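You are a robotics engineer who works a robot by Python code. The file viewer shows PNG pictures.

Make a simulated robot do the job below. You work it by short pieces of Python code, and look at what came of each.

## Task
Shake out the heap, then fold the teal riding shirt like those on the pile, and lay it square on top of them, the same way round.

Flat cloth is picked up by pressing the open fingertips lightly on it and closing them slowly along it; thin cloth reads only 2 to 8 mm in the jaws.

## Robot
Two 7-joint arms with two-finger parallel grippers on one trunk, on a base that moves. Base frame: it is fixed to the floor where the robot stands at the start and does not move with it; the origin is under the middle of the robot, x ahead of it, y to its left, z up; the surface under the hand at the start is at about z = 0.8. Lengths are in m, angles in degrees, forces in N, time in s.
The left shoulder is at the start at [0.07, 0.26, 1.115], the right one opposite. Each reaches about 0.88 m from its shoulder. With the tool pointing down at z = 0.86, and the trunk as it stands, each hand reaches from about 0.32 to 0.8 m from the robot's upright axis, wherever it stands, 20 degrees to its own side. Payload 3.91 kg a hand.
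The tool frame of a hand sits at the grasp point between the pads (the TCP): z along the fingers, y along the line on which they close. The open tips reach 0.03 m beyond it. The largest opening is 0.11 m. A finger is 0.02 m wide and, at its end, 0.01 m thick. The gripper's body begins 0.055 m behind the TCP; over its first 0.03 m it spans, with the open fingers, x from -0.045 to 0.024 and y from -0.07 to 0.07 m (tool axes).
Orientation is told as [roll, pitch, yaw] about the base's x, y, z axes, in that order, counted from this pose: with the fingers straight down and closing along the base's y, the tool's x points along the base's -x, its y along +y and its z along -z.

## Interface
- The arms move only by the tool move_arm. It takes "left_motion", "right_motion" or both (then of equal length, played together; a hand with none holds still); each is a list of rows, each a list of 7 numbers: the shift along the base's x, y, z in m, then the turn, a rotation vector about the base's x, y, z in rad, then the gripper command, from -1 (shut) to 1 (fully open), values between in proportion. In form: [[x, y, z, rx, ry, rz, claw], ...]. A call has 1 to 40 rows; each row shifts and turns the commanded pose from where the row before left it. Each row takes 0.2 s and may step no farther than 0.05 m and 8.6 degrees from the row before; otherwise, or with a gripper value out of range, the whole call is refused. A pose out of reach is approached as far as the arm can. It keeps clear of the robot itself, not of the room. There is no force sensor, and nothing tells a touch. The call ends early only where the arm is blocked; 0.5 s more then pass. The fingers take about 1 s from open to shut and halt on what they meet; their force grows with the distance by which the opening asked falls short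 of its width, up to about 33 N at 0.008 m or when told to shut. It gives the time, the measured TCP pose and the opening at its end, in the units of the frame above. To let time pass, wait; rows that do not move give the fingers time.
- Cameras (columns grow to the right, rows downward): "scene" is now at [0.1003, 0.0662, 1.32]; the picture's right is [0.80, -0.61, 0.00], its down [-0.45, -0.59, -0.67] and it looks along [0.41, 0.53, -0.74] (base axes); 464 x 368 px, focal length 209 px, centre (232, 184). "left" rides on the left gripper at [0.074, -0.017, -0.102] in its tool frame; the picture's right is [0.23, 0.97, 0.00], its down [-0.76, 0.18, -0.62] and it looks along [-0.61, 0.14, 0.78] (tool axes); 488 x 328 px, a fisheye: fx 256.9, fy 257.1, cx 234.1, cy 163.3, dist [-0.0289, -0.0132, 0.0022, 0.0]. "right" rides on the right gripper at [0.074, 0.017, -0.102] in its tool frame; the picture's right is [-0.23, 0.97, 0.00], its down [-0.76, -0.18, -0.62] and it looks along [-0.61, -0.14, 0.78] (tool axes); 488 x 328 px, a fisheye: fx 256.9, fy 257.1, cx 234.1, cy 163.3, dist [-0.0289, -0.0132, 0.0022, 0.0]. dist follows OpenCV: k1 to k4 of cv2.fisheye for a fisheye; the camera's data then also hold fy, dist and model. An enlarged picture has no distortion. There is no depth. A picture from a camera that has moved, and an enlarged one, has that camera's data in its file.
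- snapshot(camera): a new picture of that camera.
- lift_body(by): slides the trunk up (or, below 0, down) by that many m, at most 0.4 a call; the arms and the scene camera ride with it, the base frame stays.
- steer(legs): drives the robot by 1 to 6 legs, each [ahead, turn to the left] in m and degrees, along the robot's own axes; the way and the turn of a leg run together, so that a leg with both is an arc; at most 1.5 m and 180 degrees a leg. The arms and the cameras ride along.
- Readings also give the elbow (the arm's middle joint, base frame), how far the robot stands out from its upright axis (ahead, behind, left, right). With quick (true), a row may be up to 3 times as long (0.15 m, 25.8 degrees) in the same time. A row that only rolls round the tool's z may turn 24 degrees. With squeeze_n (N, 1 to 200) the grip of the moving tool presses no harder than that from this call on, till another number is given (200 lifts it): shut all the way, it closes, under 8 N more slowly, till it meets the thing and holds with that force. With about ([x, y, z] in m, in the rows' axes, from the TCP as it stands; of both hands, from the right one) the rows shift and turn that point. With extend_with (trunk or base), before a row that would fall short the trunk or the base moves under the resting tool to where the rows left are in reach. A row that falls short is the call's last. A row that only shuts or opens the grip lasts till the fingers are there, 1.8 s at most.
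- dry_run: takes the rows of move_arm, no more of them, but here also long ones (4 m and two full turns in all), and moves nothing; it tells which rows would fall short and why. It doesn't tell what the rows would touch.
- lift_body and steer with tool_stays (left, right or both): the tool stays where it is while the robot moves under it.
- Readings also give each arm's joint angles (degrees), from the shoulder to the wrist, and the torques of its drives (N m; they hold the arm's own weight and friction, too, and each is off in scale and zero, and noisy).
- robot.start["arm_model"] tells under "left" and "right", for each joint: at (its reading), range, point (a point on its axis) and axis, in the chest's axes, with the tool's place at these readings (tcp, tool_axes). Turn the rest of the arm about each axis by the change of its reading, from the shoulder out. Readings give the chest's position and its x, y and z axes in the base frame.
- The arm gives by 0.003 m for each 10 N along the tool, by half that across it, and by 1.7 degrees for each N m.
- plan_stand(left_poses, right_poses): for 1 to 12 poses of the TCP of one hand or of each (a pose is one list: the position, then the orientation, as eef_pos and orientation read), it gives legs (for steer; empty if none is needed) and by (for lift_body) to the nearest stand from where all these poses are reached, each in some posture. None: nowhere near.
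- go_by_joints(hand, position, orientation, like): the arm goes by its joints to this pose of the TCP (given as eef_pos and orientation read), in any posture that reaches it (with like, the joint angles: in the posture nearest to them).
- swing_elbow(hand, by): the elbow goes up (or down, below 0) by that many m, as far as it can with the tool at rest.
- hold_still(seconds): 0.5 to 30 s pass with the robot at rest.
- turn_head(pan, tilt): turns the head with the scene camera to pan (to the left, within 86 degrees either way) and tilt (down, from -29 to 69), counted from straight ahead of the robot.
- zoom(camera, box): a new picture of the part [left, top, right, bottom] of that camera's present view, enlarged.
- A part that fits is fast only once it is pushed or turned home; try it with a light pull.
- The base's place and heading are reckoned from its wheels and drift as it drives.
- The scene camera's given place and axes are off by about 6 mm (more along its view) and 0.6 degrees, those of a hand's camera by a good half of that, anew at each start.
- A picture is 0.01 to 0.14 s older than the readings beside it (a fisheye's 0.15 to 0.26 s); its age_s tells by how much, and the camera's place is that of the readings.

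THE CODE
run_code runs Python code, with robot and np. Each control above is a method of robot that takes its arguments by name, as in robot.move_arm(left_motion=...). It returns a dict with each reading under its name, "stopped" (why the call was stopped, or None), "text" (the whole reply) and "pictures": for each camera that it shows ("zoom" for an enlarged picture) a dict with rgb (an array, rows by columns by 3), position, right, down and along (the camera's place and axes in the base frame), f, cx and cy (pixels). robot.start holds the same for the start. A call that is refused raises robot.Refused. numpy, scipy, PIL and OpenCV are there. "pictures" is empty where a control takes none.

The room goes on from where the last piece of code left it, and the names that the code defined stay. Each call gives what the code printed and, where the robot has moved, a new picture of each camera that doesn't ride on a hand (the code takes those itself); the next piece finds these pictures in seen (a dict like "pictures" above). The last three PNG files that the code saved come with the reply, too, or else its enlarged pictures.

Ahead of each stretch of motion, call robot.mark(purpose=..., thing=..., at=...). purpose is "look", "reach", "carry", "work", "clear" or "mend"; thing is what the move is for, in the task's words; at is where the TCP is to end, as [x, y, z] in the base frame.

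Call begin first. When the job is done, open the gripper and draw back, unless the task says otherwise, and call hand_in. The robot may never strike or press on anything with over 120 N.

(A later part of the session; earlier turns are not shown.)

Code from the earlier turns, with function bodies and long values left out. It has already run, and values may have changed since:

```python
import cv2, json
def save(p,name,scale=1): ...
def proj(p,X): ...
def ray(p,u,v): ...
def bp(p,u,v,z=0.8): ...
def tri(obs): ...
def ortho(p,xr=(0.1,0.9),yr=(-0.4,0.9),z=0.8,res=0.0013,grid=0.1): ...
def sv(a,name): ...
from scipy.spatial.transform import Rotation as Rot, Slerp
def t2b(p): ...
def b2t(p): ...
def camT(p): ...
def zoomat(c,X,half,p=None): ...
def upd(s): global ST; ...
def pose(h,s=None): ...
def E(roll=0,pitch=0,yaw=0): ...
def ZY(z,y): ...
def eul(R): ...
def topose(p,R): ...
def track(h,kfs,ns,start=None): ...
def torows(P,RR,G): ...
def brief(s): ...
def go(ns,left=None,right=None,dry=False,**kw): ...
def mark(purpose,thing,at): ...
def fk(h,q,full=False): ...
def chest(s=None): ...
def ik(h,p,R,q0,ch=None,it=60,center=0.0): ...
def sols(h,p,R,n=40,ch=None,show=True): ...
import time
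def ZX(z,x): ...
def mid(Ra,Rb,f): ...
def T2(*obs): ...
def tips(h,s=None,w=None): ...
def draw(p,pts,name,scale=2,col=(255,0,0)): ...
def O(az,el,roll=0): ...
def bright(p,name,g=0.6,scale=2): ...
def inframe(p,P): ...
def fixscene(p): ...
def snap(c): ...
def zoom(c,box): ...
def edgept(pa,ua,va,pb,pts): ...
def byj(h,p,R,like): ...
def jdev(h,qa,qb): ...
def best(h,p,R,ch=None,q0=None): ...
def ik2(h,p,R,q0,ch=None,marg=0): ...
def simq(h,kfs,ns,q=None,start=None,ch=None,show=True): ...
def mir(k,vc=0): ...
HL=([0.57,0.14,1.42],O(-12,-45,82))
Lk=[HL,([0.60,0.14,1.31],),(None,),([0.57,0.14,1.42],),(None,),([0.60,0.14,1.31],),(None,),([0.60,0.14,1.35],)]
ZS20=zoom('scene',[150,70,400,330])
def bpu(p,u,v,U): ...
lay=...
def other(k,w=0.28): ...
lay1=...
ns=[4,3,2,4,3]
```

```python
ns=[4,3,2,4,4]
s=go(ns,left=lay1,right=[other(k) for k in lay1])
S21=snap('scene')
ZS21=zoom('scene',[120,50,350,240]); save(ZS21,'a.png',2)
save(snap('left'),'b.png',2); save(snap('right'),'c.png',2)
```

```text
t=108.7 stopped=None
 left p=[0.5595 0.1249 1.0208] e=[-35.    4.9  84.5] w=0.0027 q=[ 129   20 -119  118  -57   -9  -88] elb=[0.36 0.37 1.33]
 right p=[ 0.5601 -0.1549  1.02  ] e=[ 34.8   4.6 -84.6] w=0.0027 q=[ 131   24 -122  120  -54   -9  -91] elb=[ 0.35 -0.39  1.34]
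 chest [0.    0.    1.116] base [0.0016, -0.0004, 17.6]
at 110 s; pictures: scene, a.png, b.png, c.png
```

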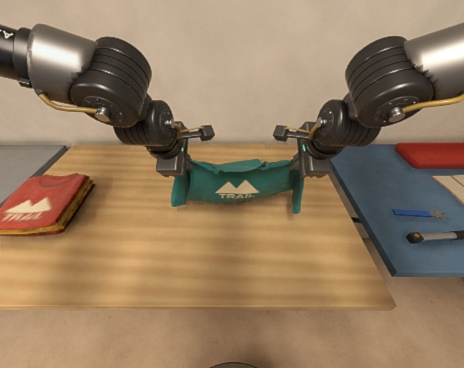

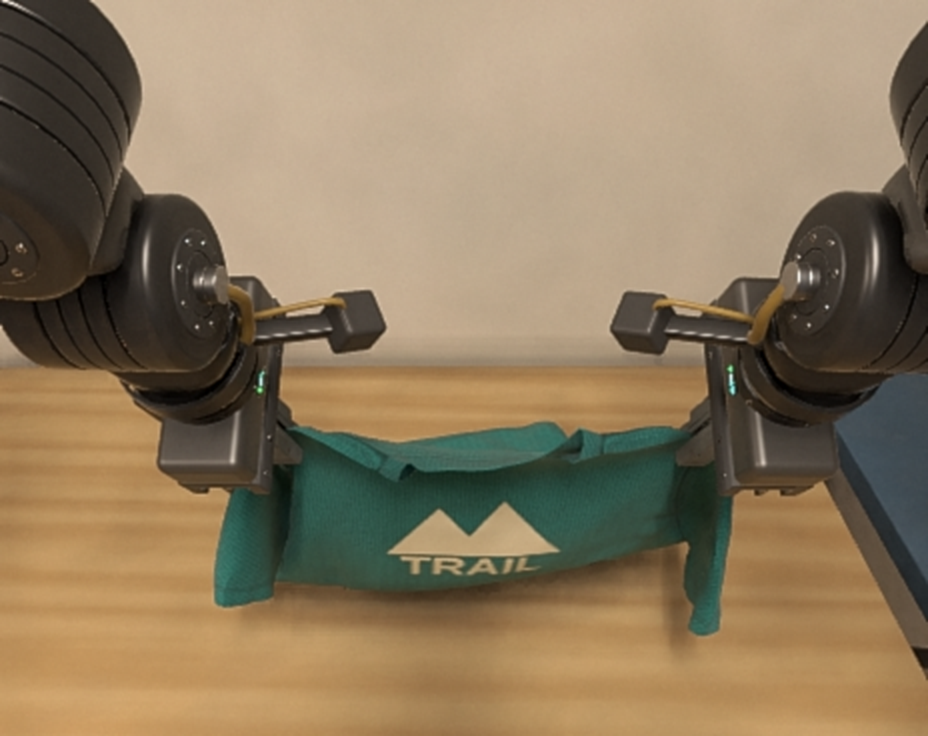

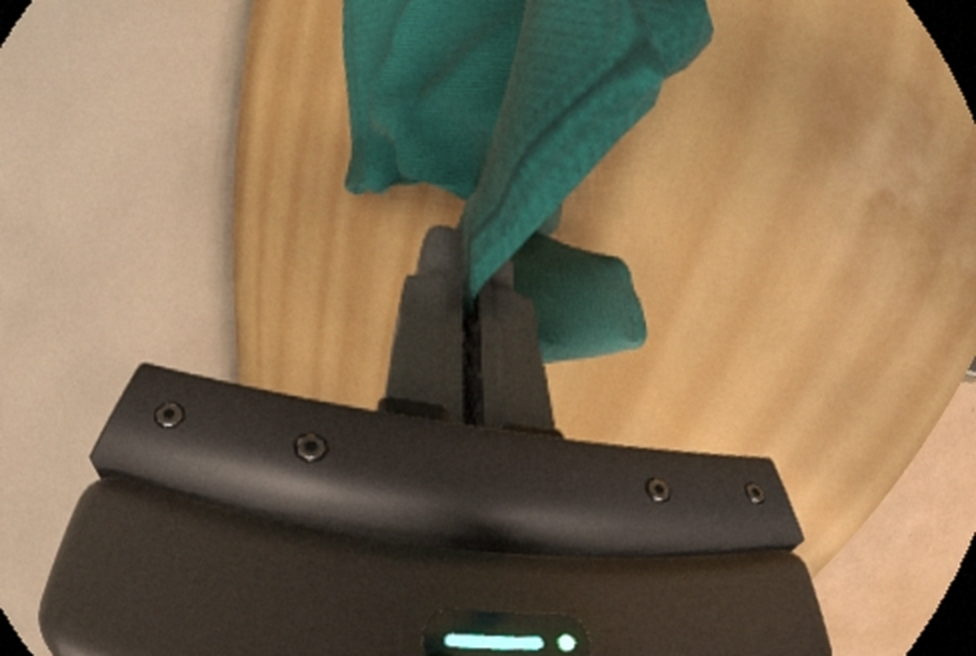

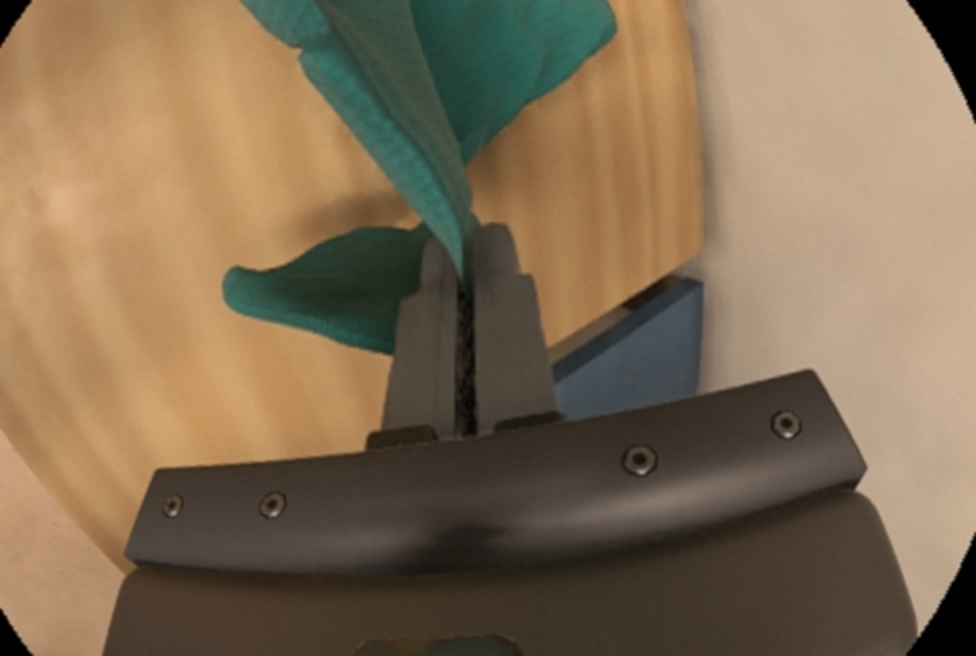

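```python
L21=snap('left');R21=snap('right')
ZL21=zoom('left',[130,0,350,200]); ZR21=zoom('right',[100,0,330,200])
bright(ZL21,'a.png',0.8); bright(ZR21,'b.png',0.8)
sv(np.hstack([ortho(p,xr=(0.4,0.95),yr=(-0.3,0.3),z=0.805,res=0.001,grid=0.05) for p in (L21,R21)]),'c.png')
```

```text
at 110 s; pictures: a.png, b.png, c.png
```

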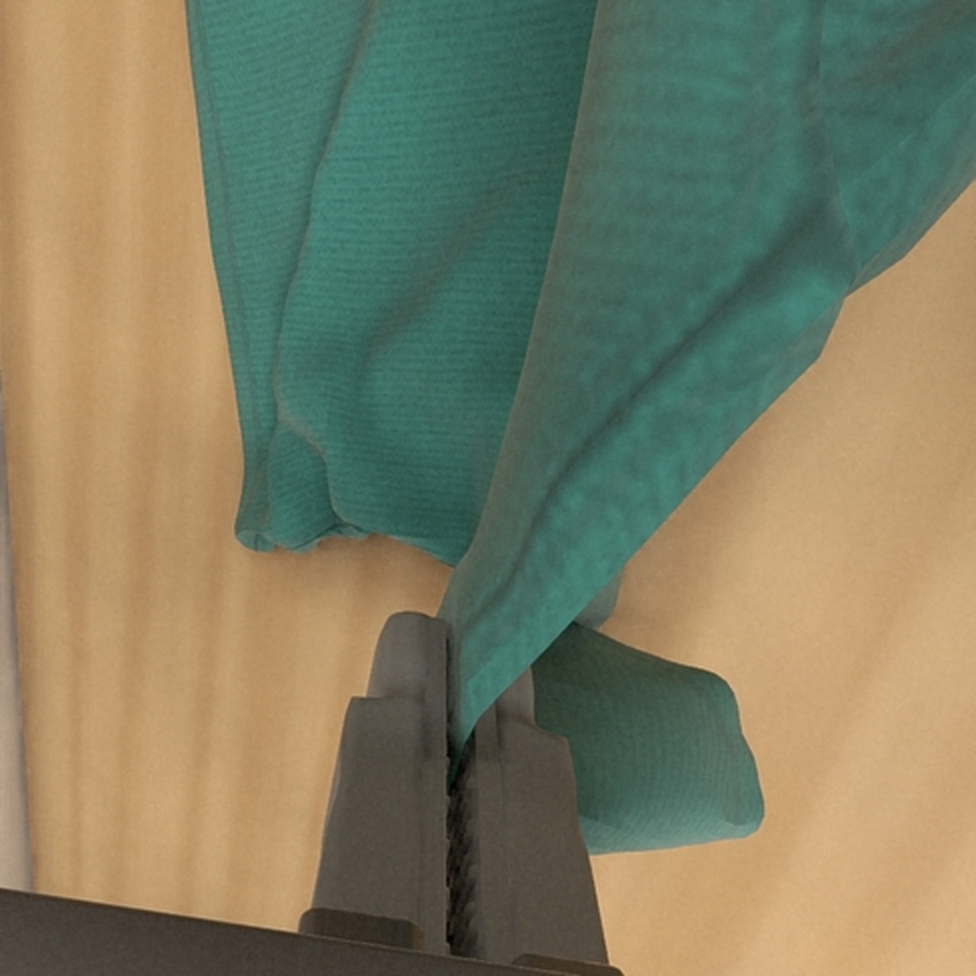

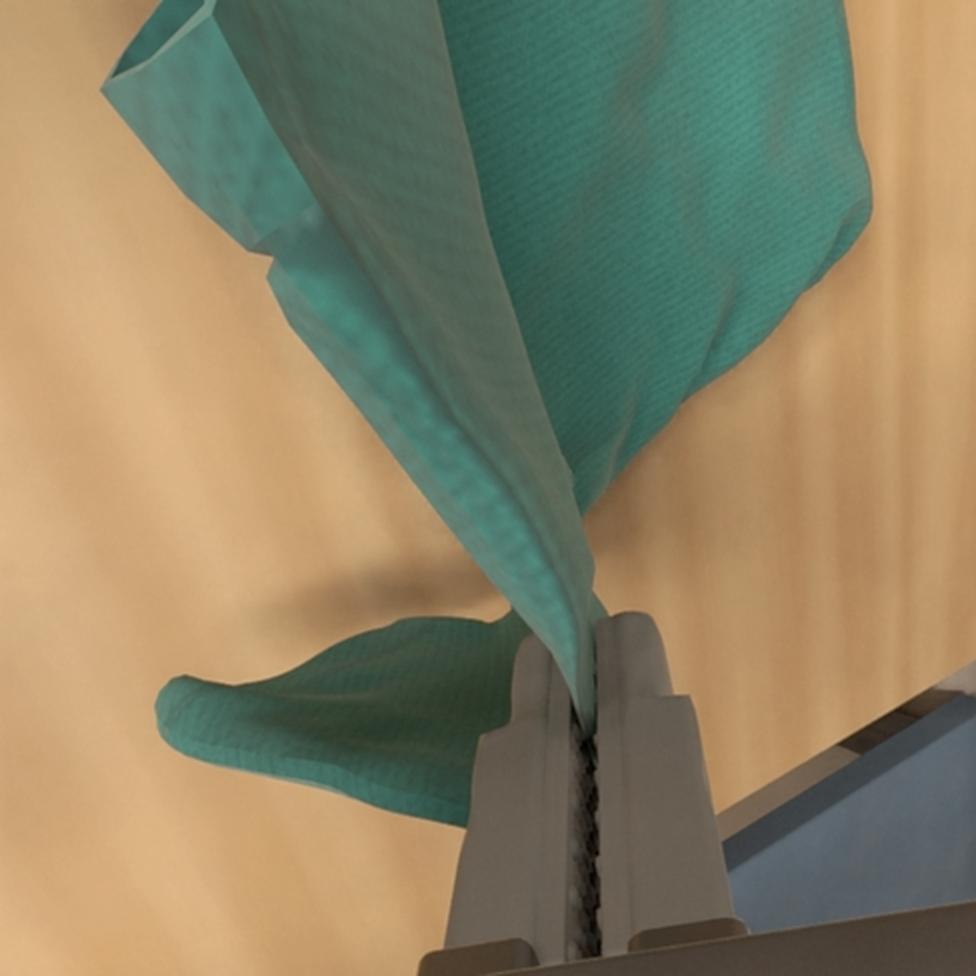

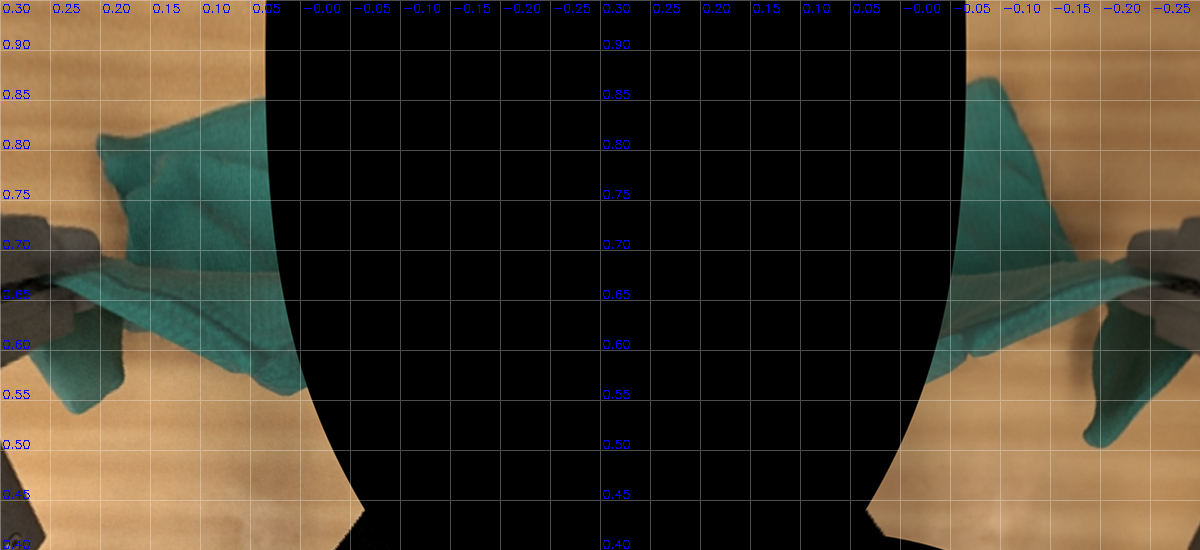

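```python
lay2=[([0.51,0.14,0.965],O(-12,-60,82)),([0.455,0.175,0.915],O(-12,-66,82))]
ns=[3,3]
s=go(ns,left=lay2,right=[other(k) for k in lay2])
S22=snap('scene')
ZS22=zoom('scene',[110,120,340,300]); save(ZS22,'a.png',2)
save(snap('left'),'b.png',2); save(snap('right'),'c.png',2)
```

```text
t=111.5 stopped=None
 left p=[0.4546 0.1746 0.9149] e=[-23.6   3.1  85.3] w=0.0027 q=[ 122   23 -124  137  -58  -17  -77] elb=[0.38 0.39 1.29]
 right p=[ 0.4552 -0.1048  0.9153] e=[ 23.4   3.2 -85.1] w=0.0027 q=[ 123   11 -122  132  -56  -14  -69] elb=[ 0.39 -0.3   1.31]
 chest [ 0.    -0.     1.115] base [0.0016, -0.0004, 17.6]
at 112 s; pictures: scene, a.png, b.png, c.png
```

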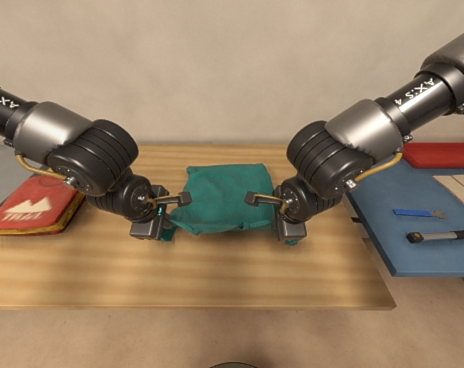

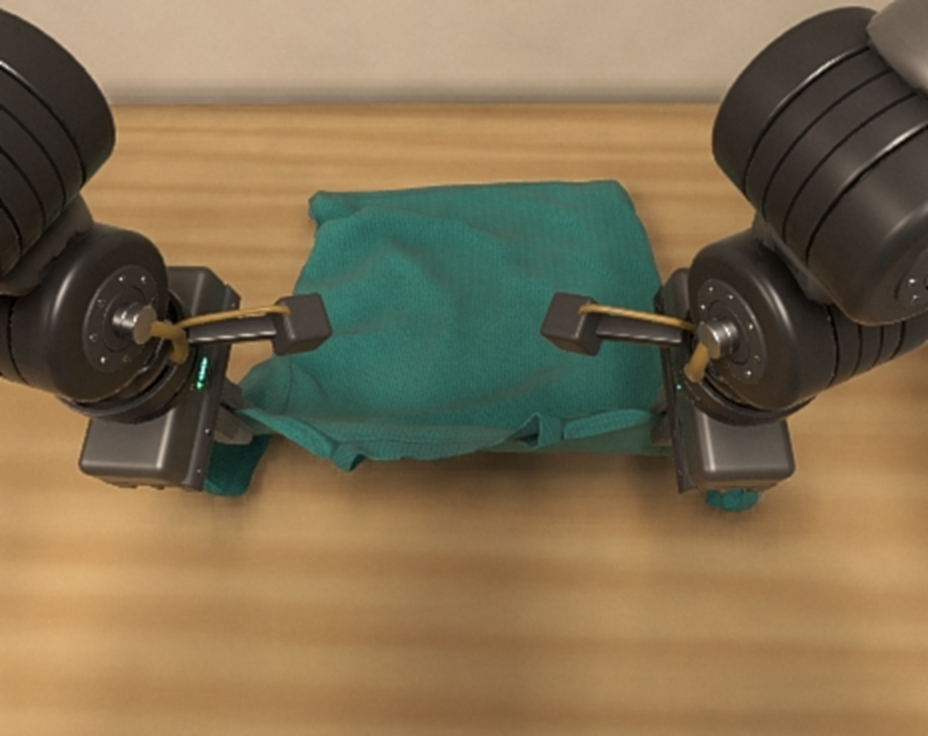

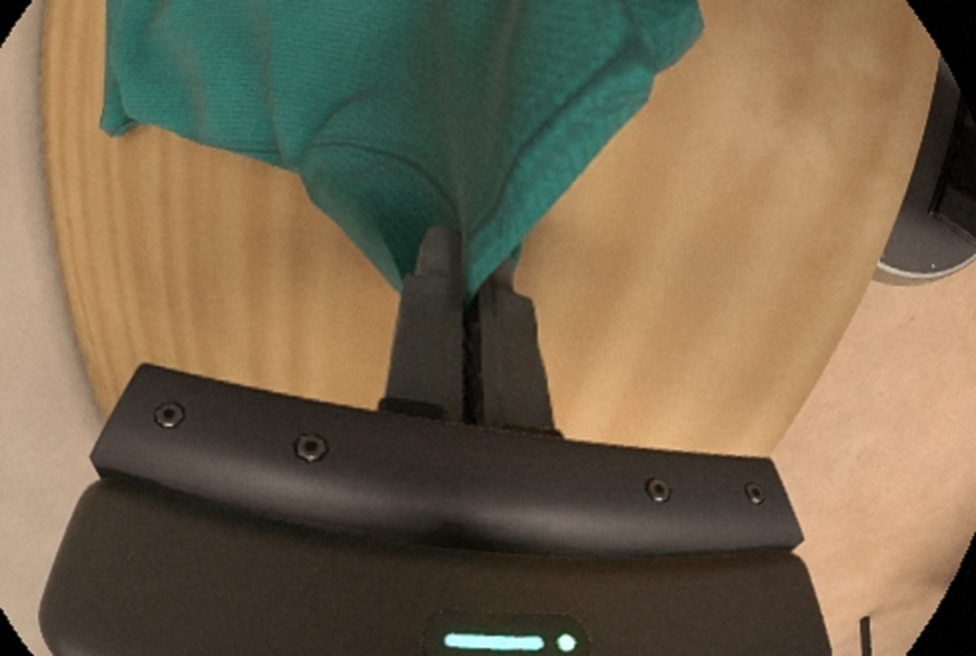

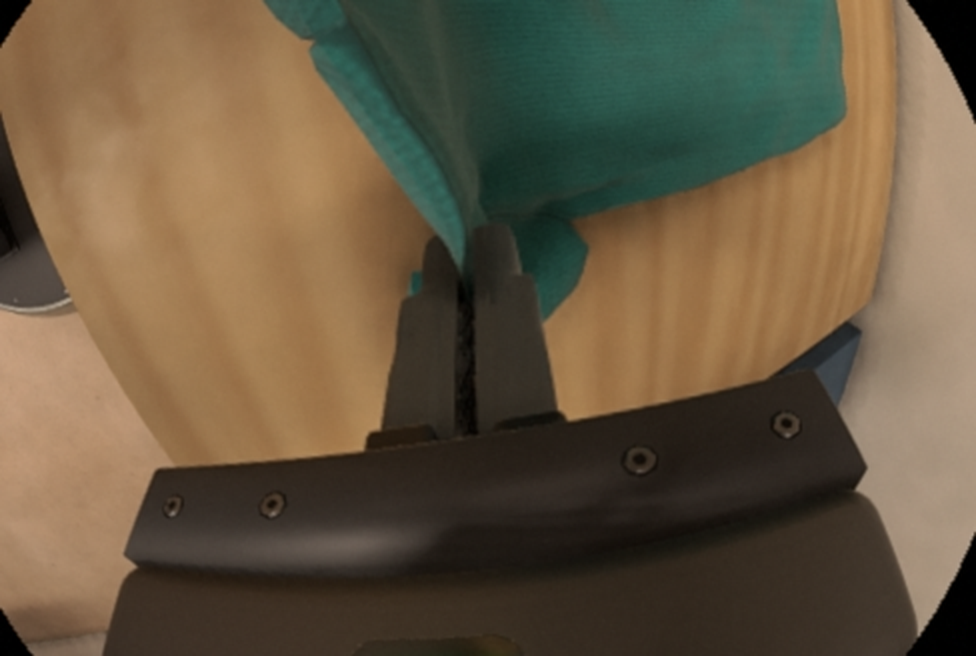

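```python
lay3=[([0.40,0.175,0.865],O(-12,-72,82)),([0.365,0.17,0.84],O(-12,-75,82))]
ns=[3,3]
s=go(ns,left=lay3,right=[other(k) for k in lay3],dry=True)
if 'every row' in s['text']:
    s=go(ns,left=lay3,right=[other(k) for k in lay3])
    S23=snap('scene'); L23=snap('left');R23=snap('right')
    ZS23=zoom('scene',[110,140,340,320]); save(ZS23,'a.png',2)
    sv(ortho(ZS23,xr=(0.28,0.92),yr=(-0.32,0.38),z=0.805,res=0.0008,grid=0.05),'b.png')
    sv(np.hstack([ortho(p,xr=(0.28,0.92),yr=yr,z=0.805,res=0.0008,grid=0.05) for p,yr in ((L23,(0.0,0.38)),(R23,(-0.32,0.06)))]),'c.png')
```

```text
left rows 6 max step 0.029 max turn 1.9
right rows 6 max step 0.030 max turn 1.9
left hand would fall short: row 5 (row 5: joint 3, 4 at its end (1 is at the shoulder); short by 0.009 m and 0.0 degrees; the last pose is in reach with the trunk moved by 0.05 m; with extend_with the robot looks for a place from which the rows are in reach)
at 112 s; pictures: scene
```

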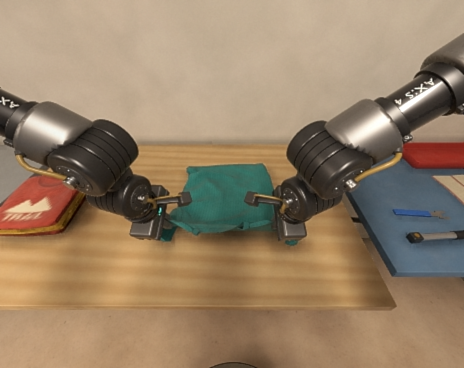

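```python
lay3=[([0.405,0.175,0.862],O(-22,-75,72)),([0.37,0.17,0.84],O(-30,-77,64))]
s=go(ns,left=lay3,right=[other(k) for k in lay3],dry=True)
if 'every row' in s['text']:
    s=go(ns,left=lay3,right=[other(k) for k in lay3])
    S23=snap('scene'); L23=snap('left');R23=snap('right')
    ZS23=zoom('scene',[110,140,340,320]); save(ZS23,'a.png',2)
    sv(ortho(ZS23,xr=(0.28,0.92),yr=(-0.32,0.38),z=0.805,res=0.0008,grid=0.05),'b.png')
    sv(np.hstack([ortho(p,xr=(0.28,0.92),yr=yr,z=0.805,res=0.0008,grid=0.05) for p,yr in ((L23,(0.0,0.38)),(R23,(-0.32,0.06)))]),'c.png')
```

```text
left rows 6 max step 0.029 max turn 3.1
right rows 6 max step 0.029 max turn 3.1
every row is in reach
t=113.2 stopped=None
 left p=[0.3699 0.1707 0.84  ] e=[-11.6   5.6  85.6] w=0.0027 q=[ 112   20 -127  144  -54  -22  -70] elb=[0.41 0.37 1.24]
 right p=[ 0.3693 -0.1096  0.8401] e=[ 12.    5.6 -85.6] w=0.0027 q=[ 113    8 -126  140  -52  -20  -61] elb=[ 0.43 -0.29  1.25]
 chest [0.    0.    1.116] base [0.0017, -0.0004, 17.6]
at 113 s; pictures: scene, a.png, b.png, c.png
```

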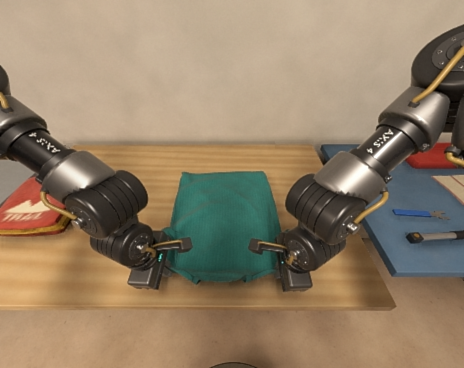

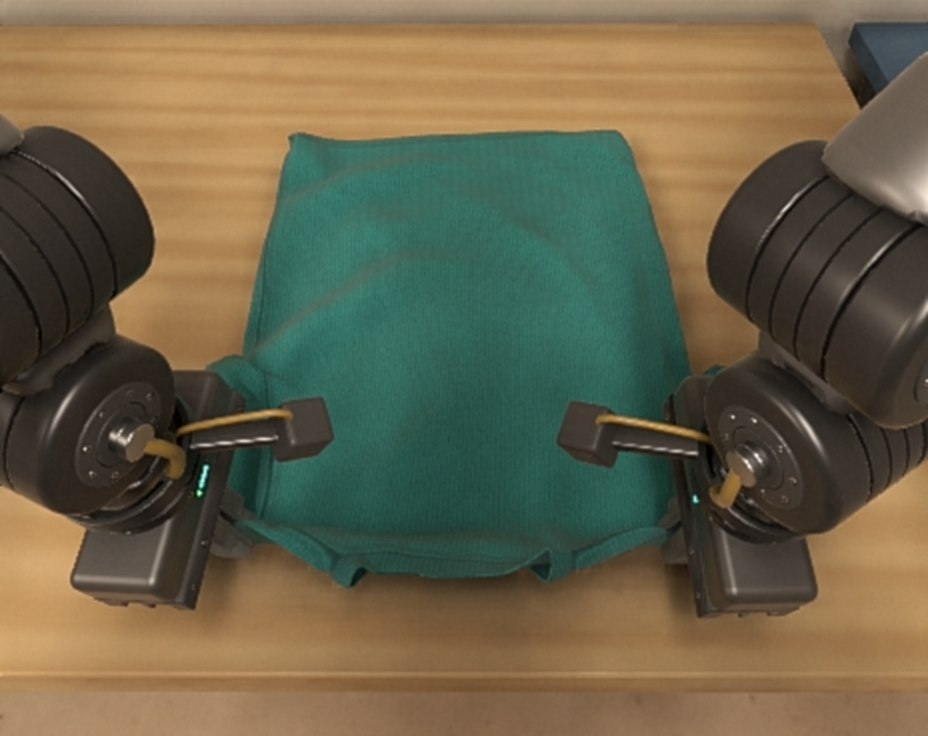

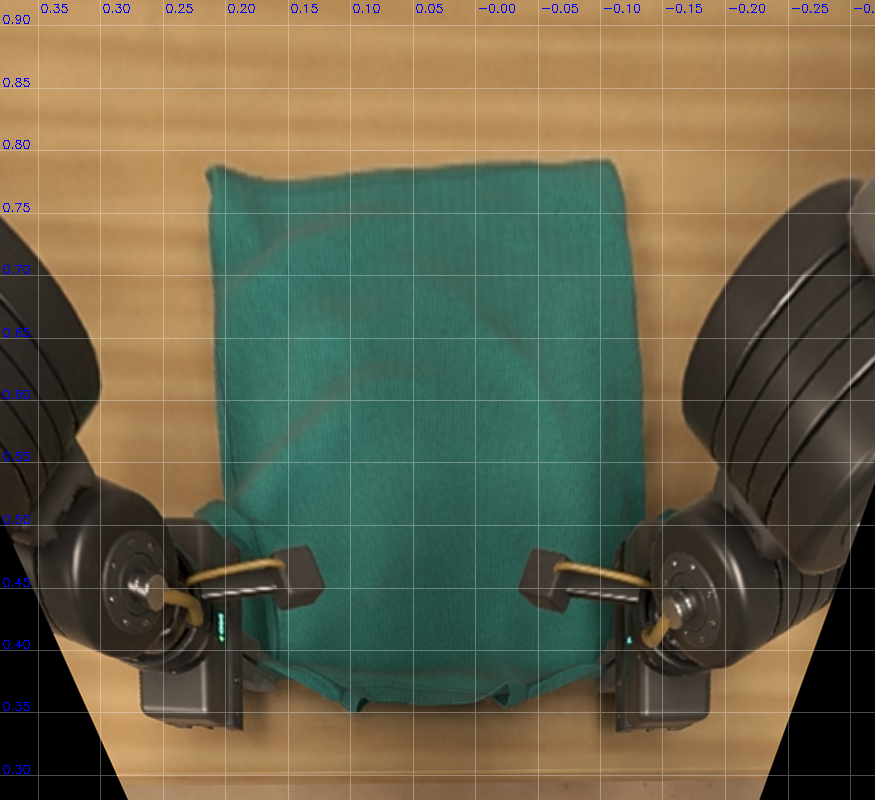

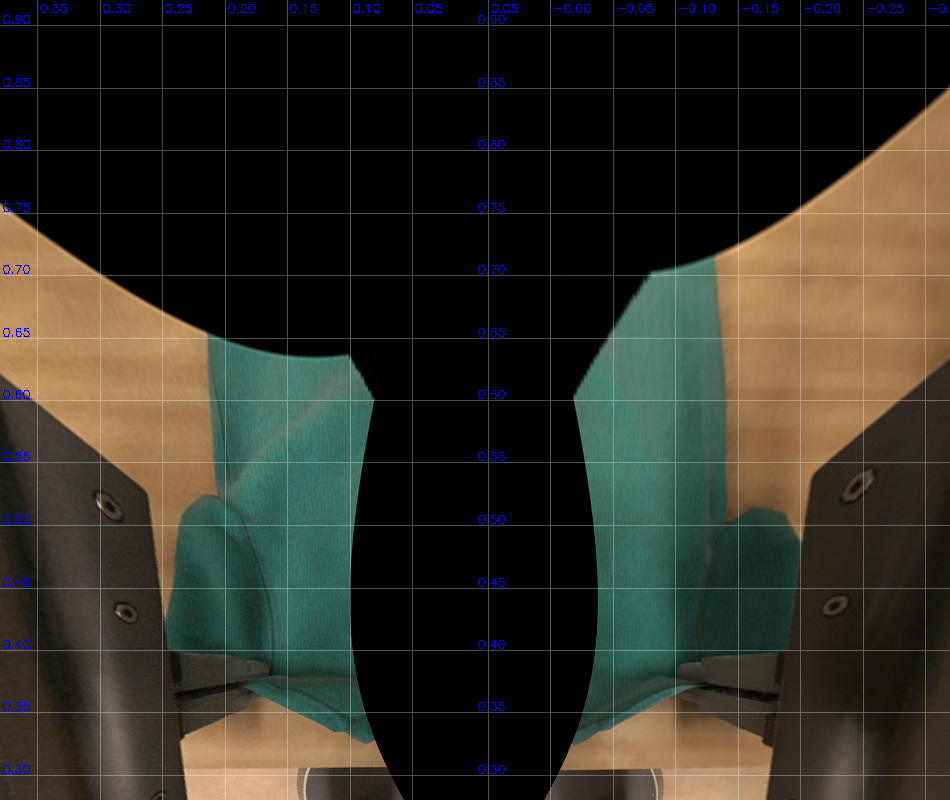

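```python
Lk=[([0.37,0.171,0.842],O(-30,-78,64),0.03),([0.372,0.18,0.89],O(-50,-82,40),0.035),([0.43,0.22,1.05],O(-80,-75,5),0.045)]
Rk=[other(Lk[0]),other(Lk[1],0.29),([0.50,-0.25,1.0],O(40,-75,-25),0.045)]
ns=[2,2,7]
s=go(ns,left=Lk,right=Rk,dry=True)
if 'every row' in s['text']:
    mark('clear','teal riding shirt',Lk[-1][0])
    s=go(ns,left=Lk,right=Rk)
    S24=snap('scene'); L24=snap('left');R24=snap('right')
    ZS24=zoom('scene',[100,140,360,330]); save(ZS24,'a.png',2)
    sv(ortho(ZS24,xr=(0.28,0.86),yr=(-0.32,0.38),z=0.805,res=0.0007,grid=0.05),'b.png')
    sv(np.hstack([ortho(p,xr=(0.28,0.86),yr=yr,z=0.805,res=0.0008,grid=0.05) for p,yr in ((L24,(0.0,0.38)),(R24,(-0.32,0.06)))]),'c.png')
```

```text
left rows 11 max step 0.031 max turn 3.4
right rows 11 max step 0.042 max turn 3.7
every row is in reach
t=116.3 stopped=None
 left p=[0.4299 0.2199 1.0504] e=[-1.3 15.2 94.8] w=0.0447 q=[ 140   42 -120  126  -56   31  -87] elb=[0.28 0.49 1.34]
 right p=[ 0.5002 -0.2506  0.9996] e=[   6.2   13.5 -114.2] w=0.0447 q=[ 133   40 -126  119  -56   16  -76] elb=[ 0.31 -0.48  1.31]
 chest [ 0.    -0.     1.116] base [0.0016, -0.0004, 17.6]
at 116 s; pictures: scene, a.png, b.png, c.png
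```

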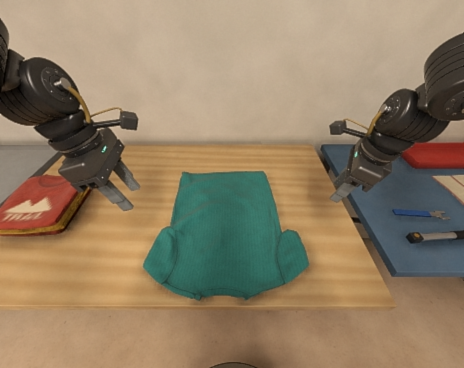

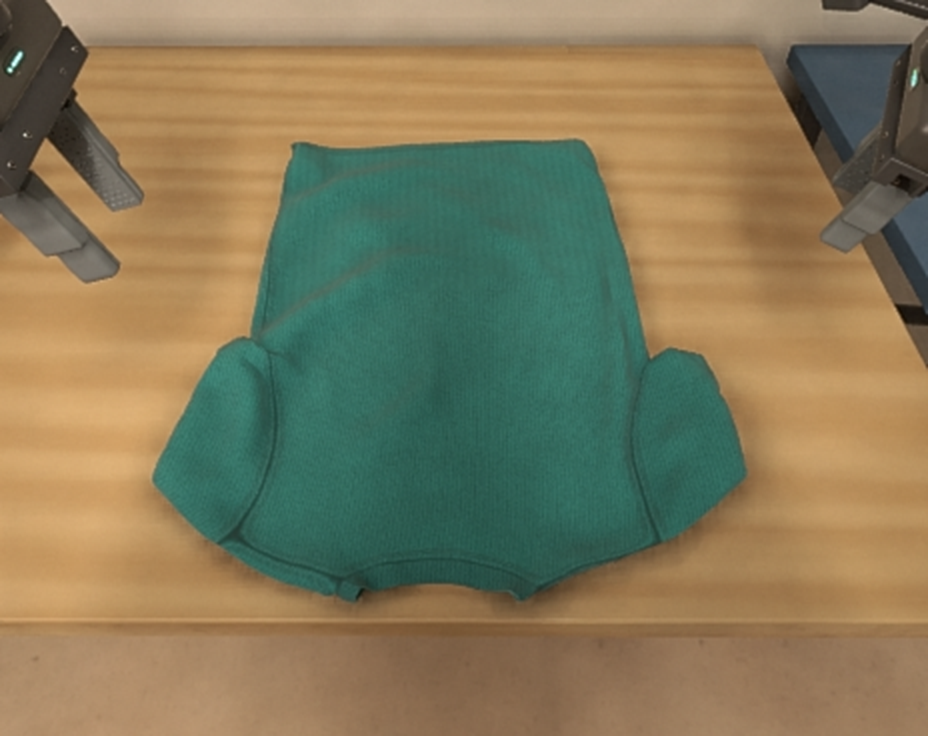

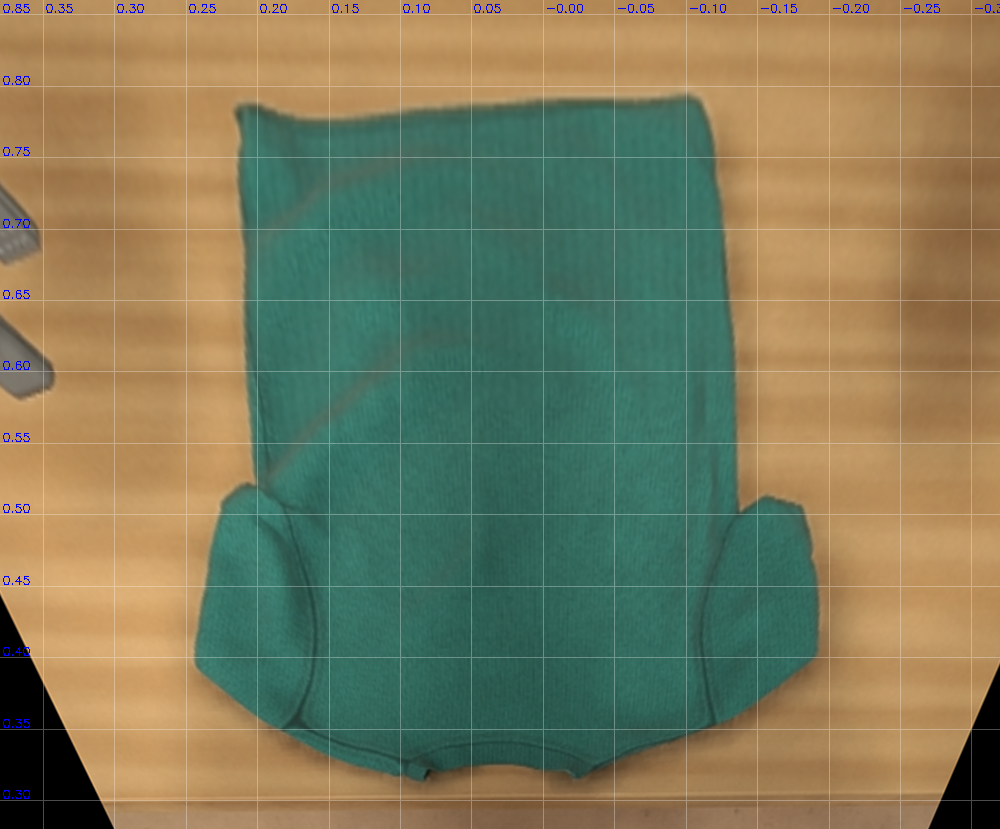

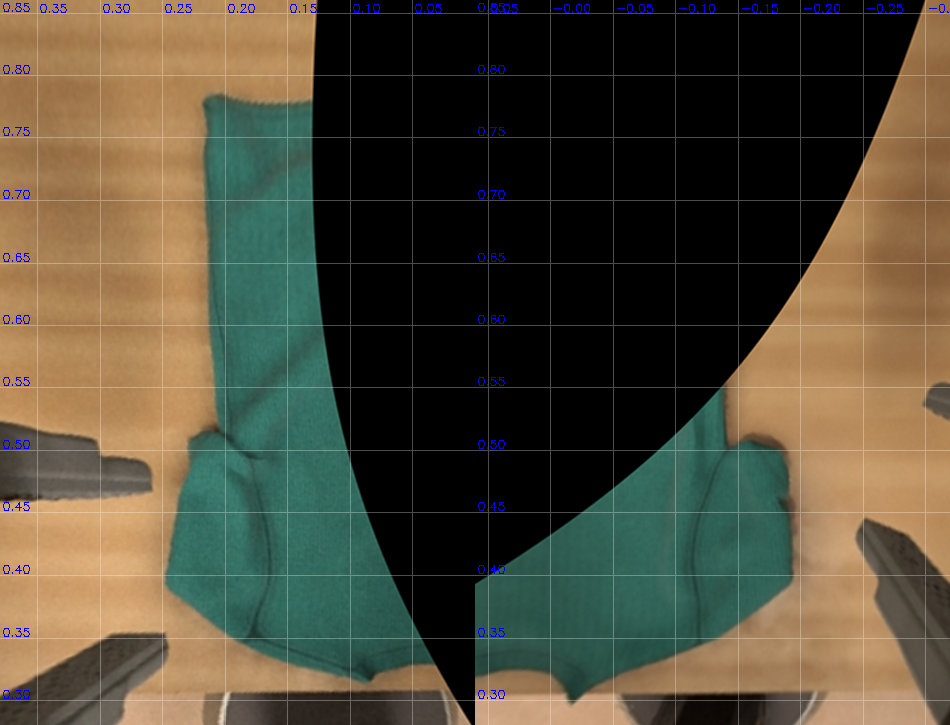

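```python
a1=zoomat('scene',[0.45,-0.16,0.805],42,S24); a2=zoomat('scene',[0.45,0.21,0.805],42,S24)
sv(np.hstack([cv2.resize(x['rgb'],None,fx=1.5,fy=1.5,interpolation=cv2.INTER_CUBIC) for x in (a2,a1)]),'a.png')
b1=zoomat('right',[0.45,-0.16,0.805],75,R24); b2=zoomat('left',[0.45,0.21,0.805],75,L24)
sv(np.hstack([cv2.resize(x['rgb'],None,fx=1.4,fy=1.4,interpolation=cv2.INTER_CUBIC) for x in (b2,b1)]),'b.png')
c1=zoomat('scene',[0.77,-0.09,0.805],39,S24); c2=zoomat('scene',[0.77,0.19,0.805],39,S24)
sv(np.hstack([cv2.resize(x['rgb'],None,fx=1.5,fy=1.5,interpolation=cv2.INTER_CUBIC) for x in (c2,c1)]),'c.png')
```

```text
at 116 s; pictures: a.png, b.png, c.png
```

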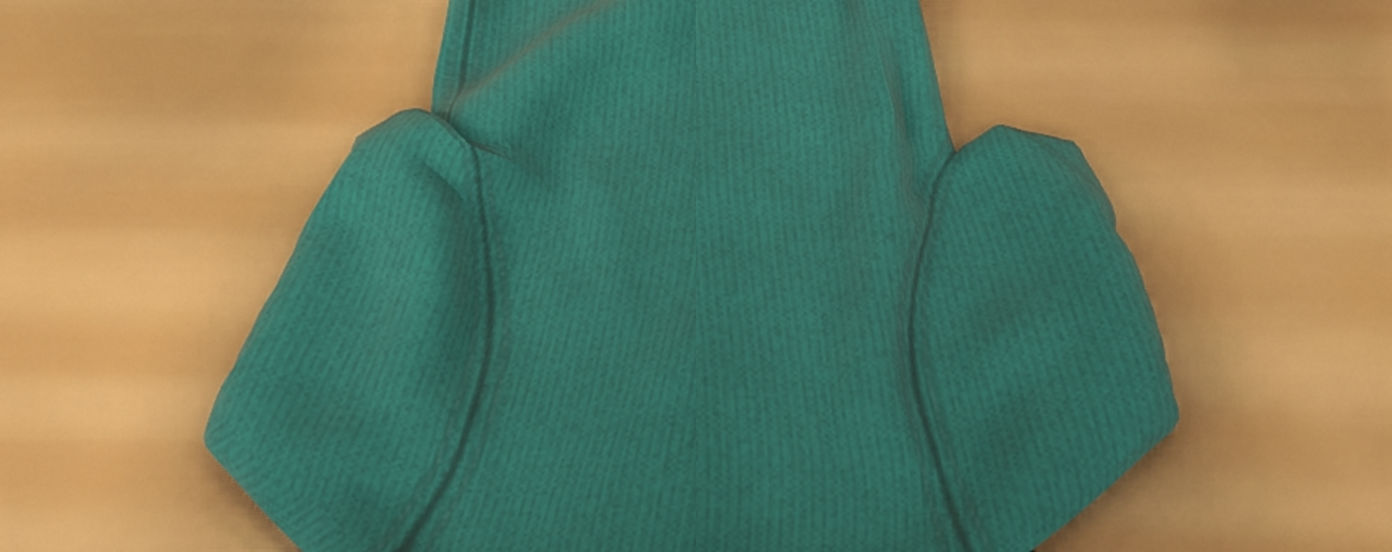

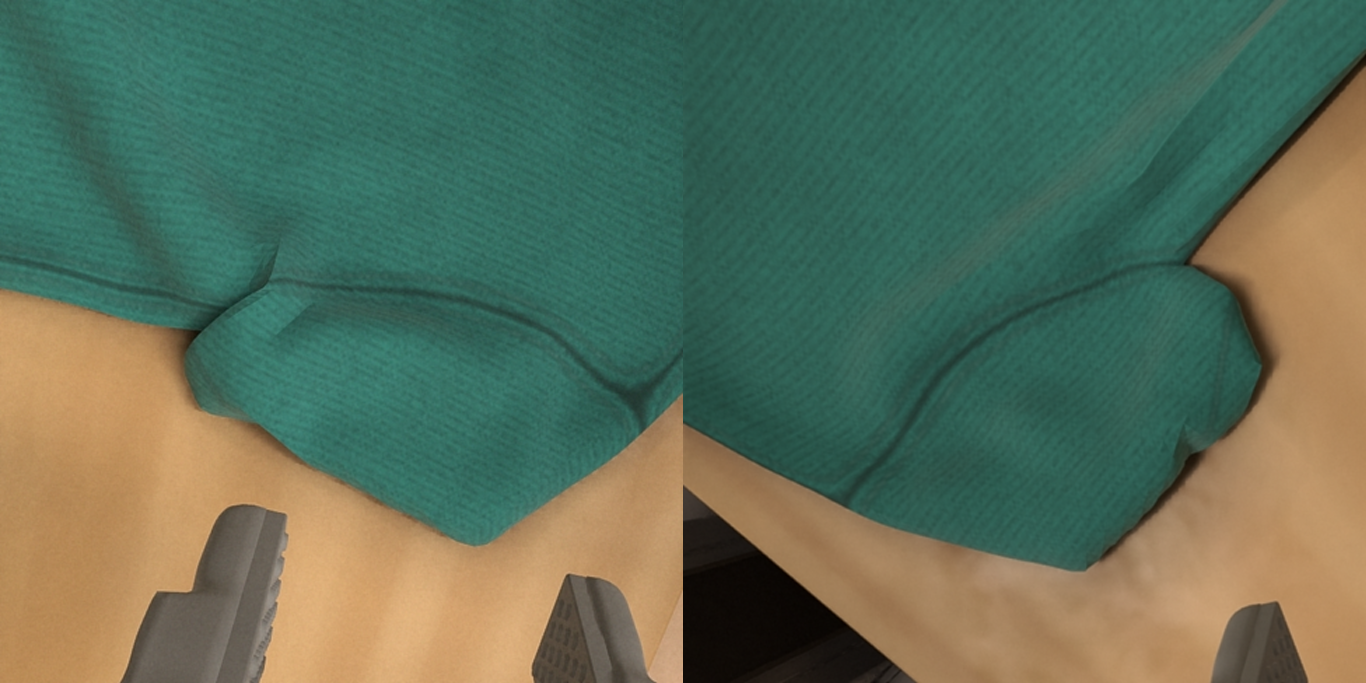

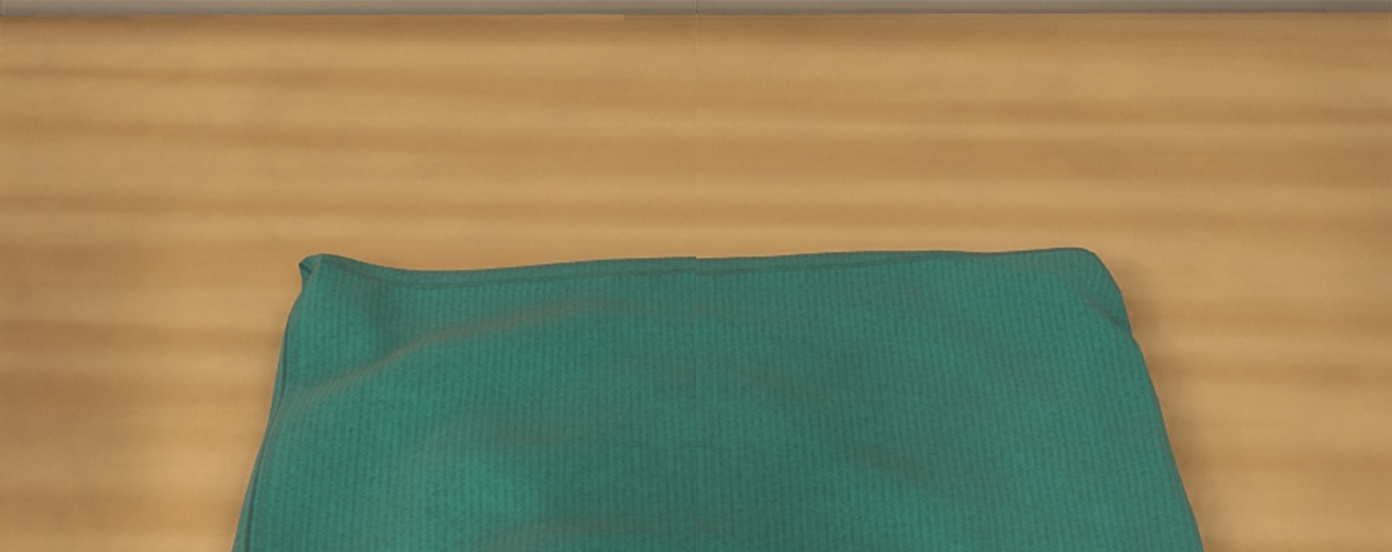

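```python
def chs(fwd,hd,dz=0,side=0): return (np.array([fwd,side,1.115+dz]),Rot.from_euler('z',hd,degrees=True).as_matrix())
def feas(h,p,R,ch):
    o=[ik2(h,p,R,q_,ch,marg=2) for q_ in ([105,20,-110,100,-60,0,-40],[95,-10,-100,60,-60,20,30])]
    return min(o,key=lambda t:round(t[1],3))
tests=[('R:sleeve L','left',[0.43,-0.175,0.83],O(0,-90,0)),('R:sleeve end','left',[0.43,0.07,0.85],O(0,-90,0)),('R:hem','right',[0.76,-0.11,0.83],O(0,-72,0)),('R:hem end','right',[0.765,0.02,0.845],O(0,-65,0)),
('L:sleeve R','right',[0.43,0.23,0.83],O(0,-90,0)),('L:hem','left',[0.75,0.2,0.83],O(0,-72,0)),('L:hem end','left',[0.75,0.08,0.845],O(0,-70,0)),
('half L0','left',[0.36,0.105,0.83],O(-90,-90,0)),('half R0','right',[0.36,-0.035,0.83],O(90,-90,0)),('half L1','left',[0.76,0.12,0.85],O(-90,-85,0)),('half R1','right',[0.76,-0.015,0.85],O(90,-85,0))]
for fwd,hd,dz in ((0.06,3,0),(0.06,0,0),(0.06,8,0),(0.08,4,0),(0.06,4,-0.06)):
    print(fwd,hd,dz)
    for nm,h,p,R in tests:
        q,e,el=feas(h,p,R,chs(fwd,hd,dz)); print('   %-14s %.3f'%(nm,e),q.round().astype(int))
```

```text
0.06 3 0
   R:sleeve L     0.045 [ 89 -21 -93  86 -82  -1  14]
   R:sleeve end   0.000 [ 105    4 -108  124  -68    3   25]
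   R:hem          0.000 [  97   10 -115   65  -62    1  -29]
   R:hem end      0.000 [  96   -8 -115   51  -62   -2  -24]
   L:sleeve R     0.055 [ 88 -21 -92  81 -82  -2  15]
   L:hem          0.000 [  97   12 -116   65  -59    2  -37]
   L:hem end      0.000 [  97   -3 -115   57  -62    3  -30]
   half L0        0.000 [ 104    3 -112  140  -65   -7  -50]
   half R0        0.000 [ 104   -3 -110  136  -65   -5  -41]
   half L1        0.005 [  96  -12 -145   27  -55   55 -127]
   half R1        0.005 [  96  -15 -145   27  -55   54 -118]
0.06 0 0
   R:sleeve L     0.030 [ 90 -21 -94  85 -82   0  16]
   R:sleeve end   0.000 [ 106    7 -109  127  -67    2   28]
   R:hem          0.000 [  96    4 -116   59  -61    3  -32]
   R:hem end      0.000 [  96  -14 -118   44  -61    2  -27]
   L:sleeve R     0.071 [ 88 -21 -92  83 -80  -3  13]
   L:hem          0.000 [  98   17 -116   70  -60    0  -35]
   L:hem end      0.000 [  98    3 -114   63  -63    0  -27]
   half L0        0.000 [ 117   -3 -129  142  -43  -11  -49]
   half R0        0.000 [ 104   -5 -110  133  -65   -3  -45]
   half L1        0.000 [ 101   -6 -145   40  -48   50 -118]
   half R1        0.015 [  96  -18 -145   26  -53   54 -117]
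0.06 8 0
   R:sleeve L     0.070 [ 87 -21 -91  87 -81  -3  10]
   R:sleeve end   0.000 [ 104    0 -106  119  -69    4   20]
   R:hem          0.000 [  98   18 -115   73  -63   -3  -25]
   R:hem end      0.000 [  97    1 -114   61  -64   -6  -19]
   L:sleeve R     0.029 [ 90 -21 -94  80 -82   1  19]
   L:hem          0.000 [  97    3 -118   56  -58    7  -40]
   L:hem end      0.000 [  97  -12 -119   46  -60    9  -34]
   half L0        0.000 [ 104    0 -111  135  -65   -4  -56]
   half R0        0.000 [ 104   -1 -112  141  -65   -7  -35]
   half L1        0.022 [  96  -17 -145   26  -52   54 -126]
   half R1        0.000 [ 103   -5 -145   48  -44   47 -104]
0.08 4 0
   R:sleeve L     0.052 [ 88 -21 -92  90 -82  -2  17]
   R:sleeve end   0.000 [ 106    2 -108  127  -67    2   29]
   R:hem          0.000 [  98   13 -114   73  -63   -3  -25]
   R:hem end      0.000 [  97   -4 -113   61  -64   -6  -19]
   L:sleeve R     0.053 [ 88 -21 -92  84 -82  -2  19]
   L:hem          0.000 [  98   13 -115   71  -60    0  -34]
   L:hem end      0.000 [  98   -2 -113   63  -63    0  -27]
   half L0        0.000 [ 114   -5 -123  142  -49  -10  -48]
   half R0        0.000 [ 105   -6 -110  140  -65   -6  -35]
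   half L1        0.000 [ 101  -10 -145   42  -46   50 -116]
   half R1        0.000 [ 104   -9 -145   49  -42   47 -102]
0.06 4 -0.06
   R:sleeve L     0.048 [101 -21 -92  89 -78   9  18]
   R:sleeve end   0.000 [ 113    5 -103  125  -68   12   25]
   R:hem          0.000 [ 103   12 -114   68  -66    4  -28]
   R:hem end      0.000 [ 102   -6 -114   55  -66    1  -22]
   L:sleeve R     0.048 [100 -21 -93  84 -78   9  20]
   L:hem          0.000 [ 103   11 -115   65  -63    7  -37]
   L:hem end      0.000 [ 103   -4 -114   56  -65    8  -30]
   half L0        0.000 [ 113    5 -106  142  -64    4  -49]
   half R0        0.000 [ 114    0 -104  140  -63    5  -38]
   half L1        0.009 [ 103  -13 -145   30  -57   58 -127]
   half R1        0.002 [ 103  -14 -145   30  -57   58 -118]
at 116 s; pictures: none, as the robot has not moved
```

```python
for nm,h,p,R in tests[:4]:
    q,e,el=feas(h,p,R,chs(0.065,-7,0,-0.004)); print('   %-14s %.3f'%(nm,e),q.round().astype(int))
mark('reach','right sleeve and hem corner of the teal riding shirt',[0.44,-0.18,0.83])
s=upd(robot.steer(legs=[[0.065,-7]])); brief(s)
S25=snap('scene')
ZS25=zoomat('scene',[0.52,0.03,0.8],140,S25); save(ZS25,'a.png',2)
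sv(ortho(ZS25,xr=(0.28,0.86),yr=(-0.32,0.38),z=0.805,res=0.0007,grid=0.05),'b.png')
```

```text
R:sleeve L     0.000 [  97  -20 -102   89  -76    6   26]
   R:sleeve end   0.000 [ 108   12 -113  136  -64   -1   36]
   R:hem          0.000 [  96   -9 -121   46  -59   11  -36]
   R:hem end      0.003 [ 70 -21 -35  32 -50 -72 -99]
t=118.0 stopped=None
 left p=[0.5177 0.1612 1.0506] e=[-1.5 15.2 87.6] w=0.0447 q=[ 140   42 -120  126  -56   31  -87] elb=[0.4  0.45 1.34]
 right p=[ 0.5289 -0.314   1.0005] e=[   6.4   13.4 -121.3] w=0.0447 q=[ 133   40 -126  119  -56   16  -76] elb=[ 0.31 -0.52  1.31]
 chest [ 0.064 -0.003  1.116] base [0.0645, 0.0133, 10.4]
at 118 s; pictures: scene, a.png, b.png
```

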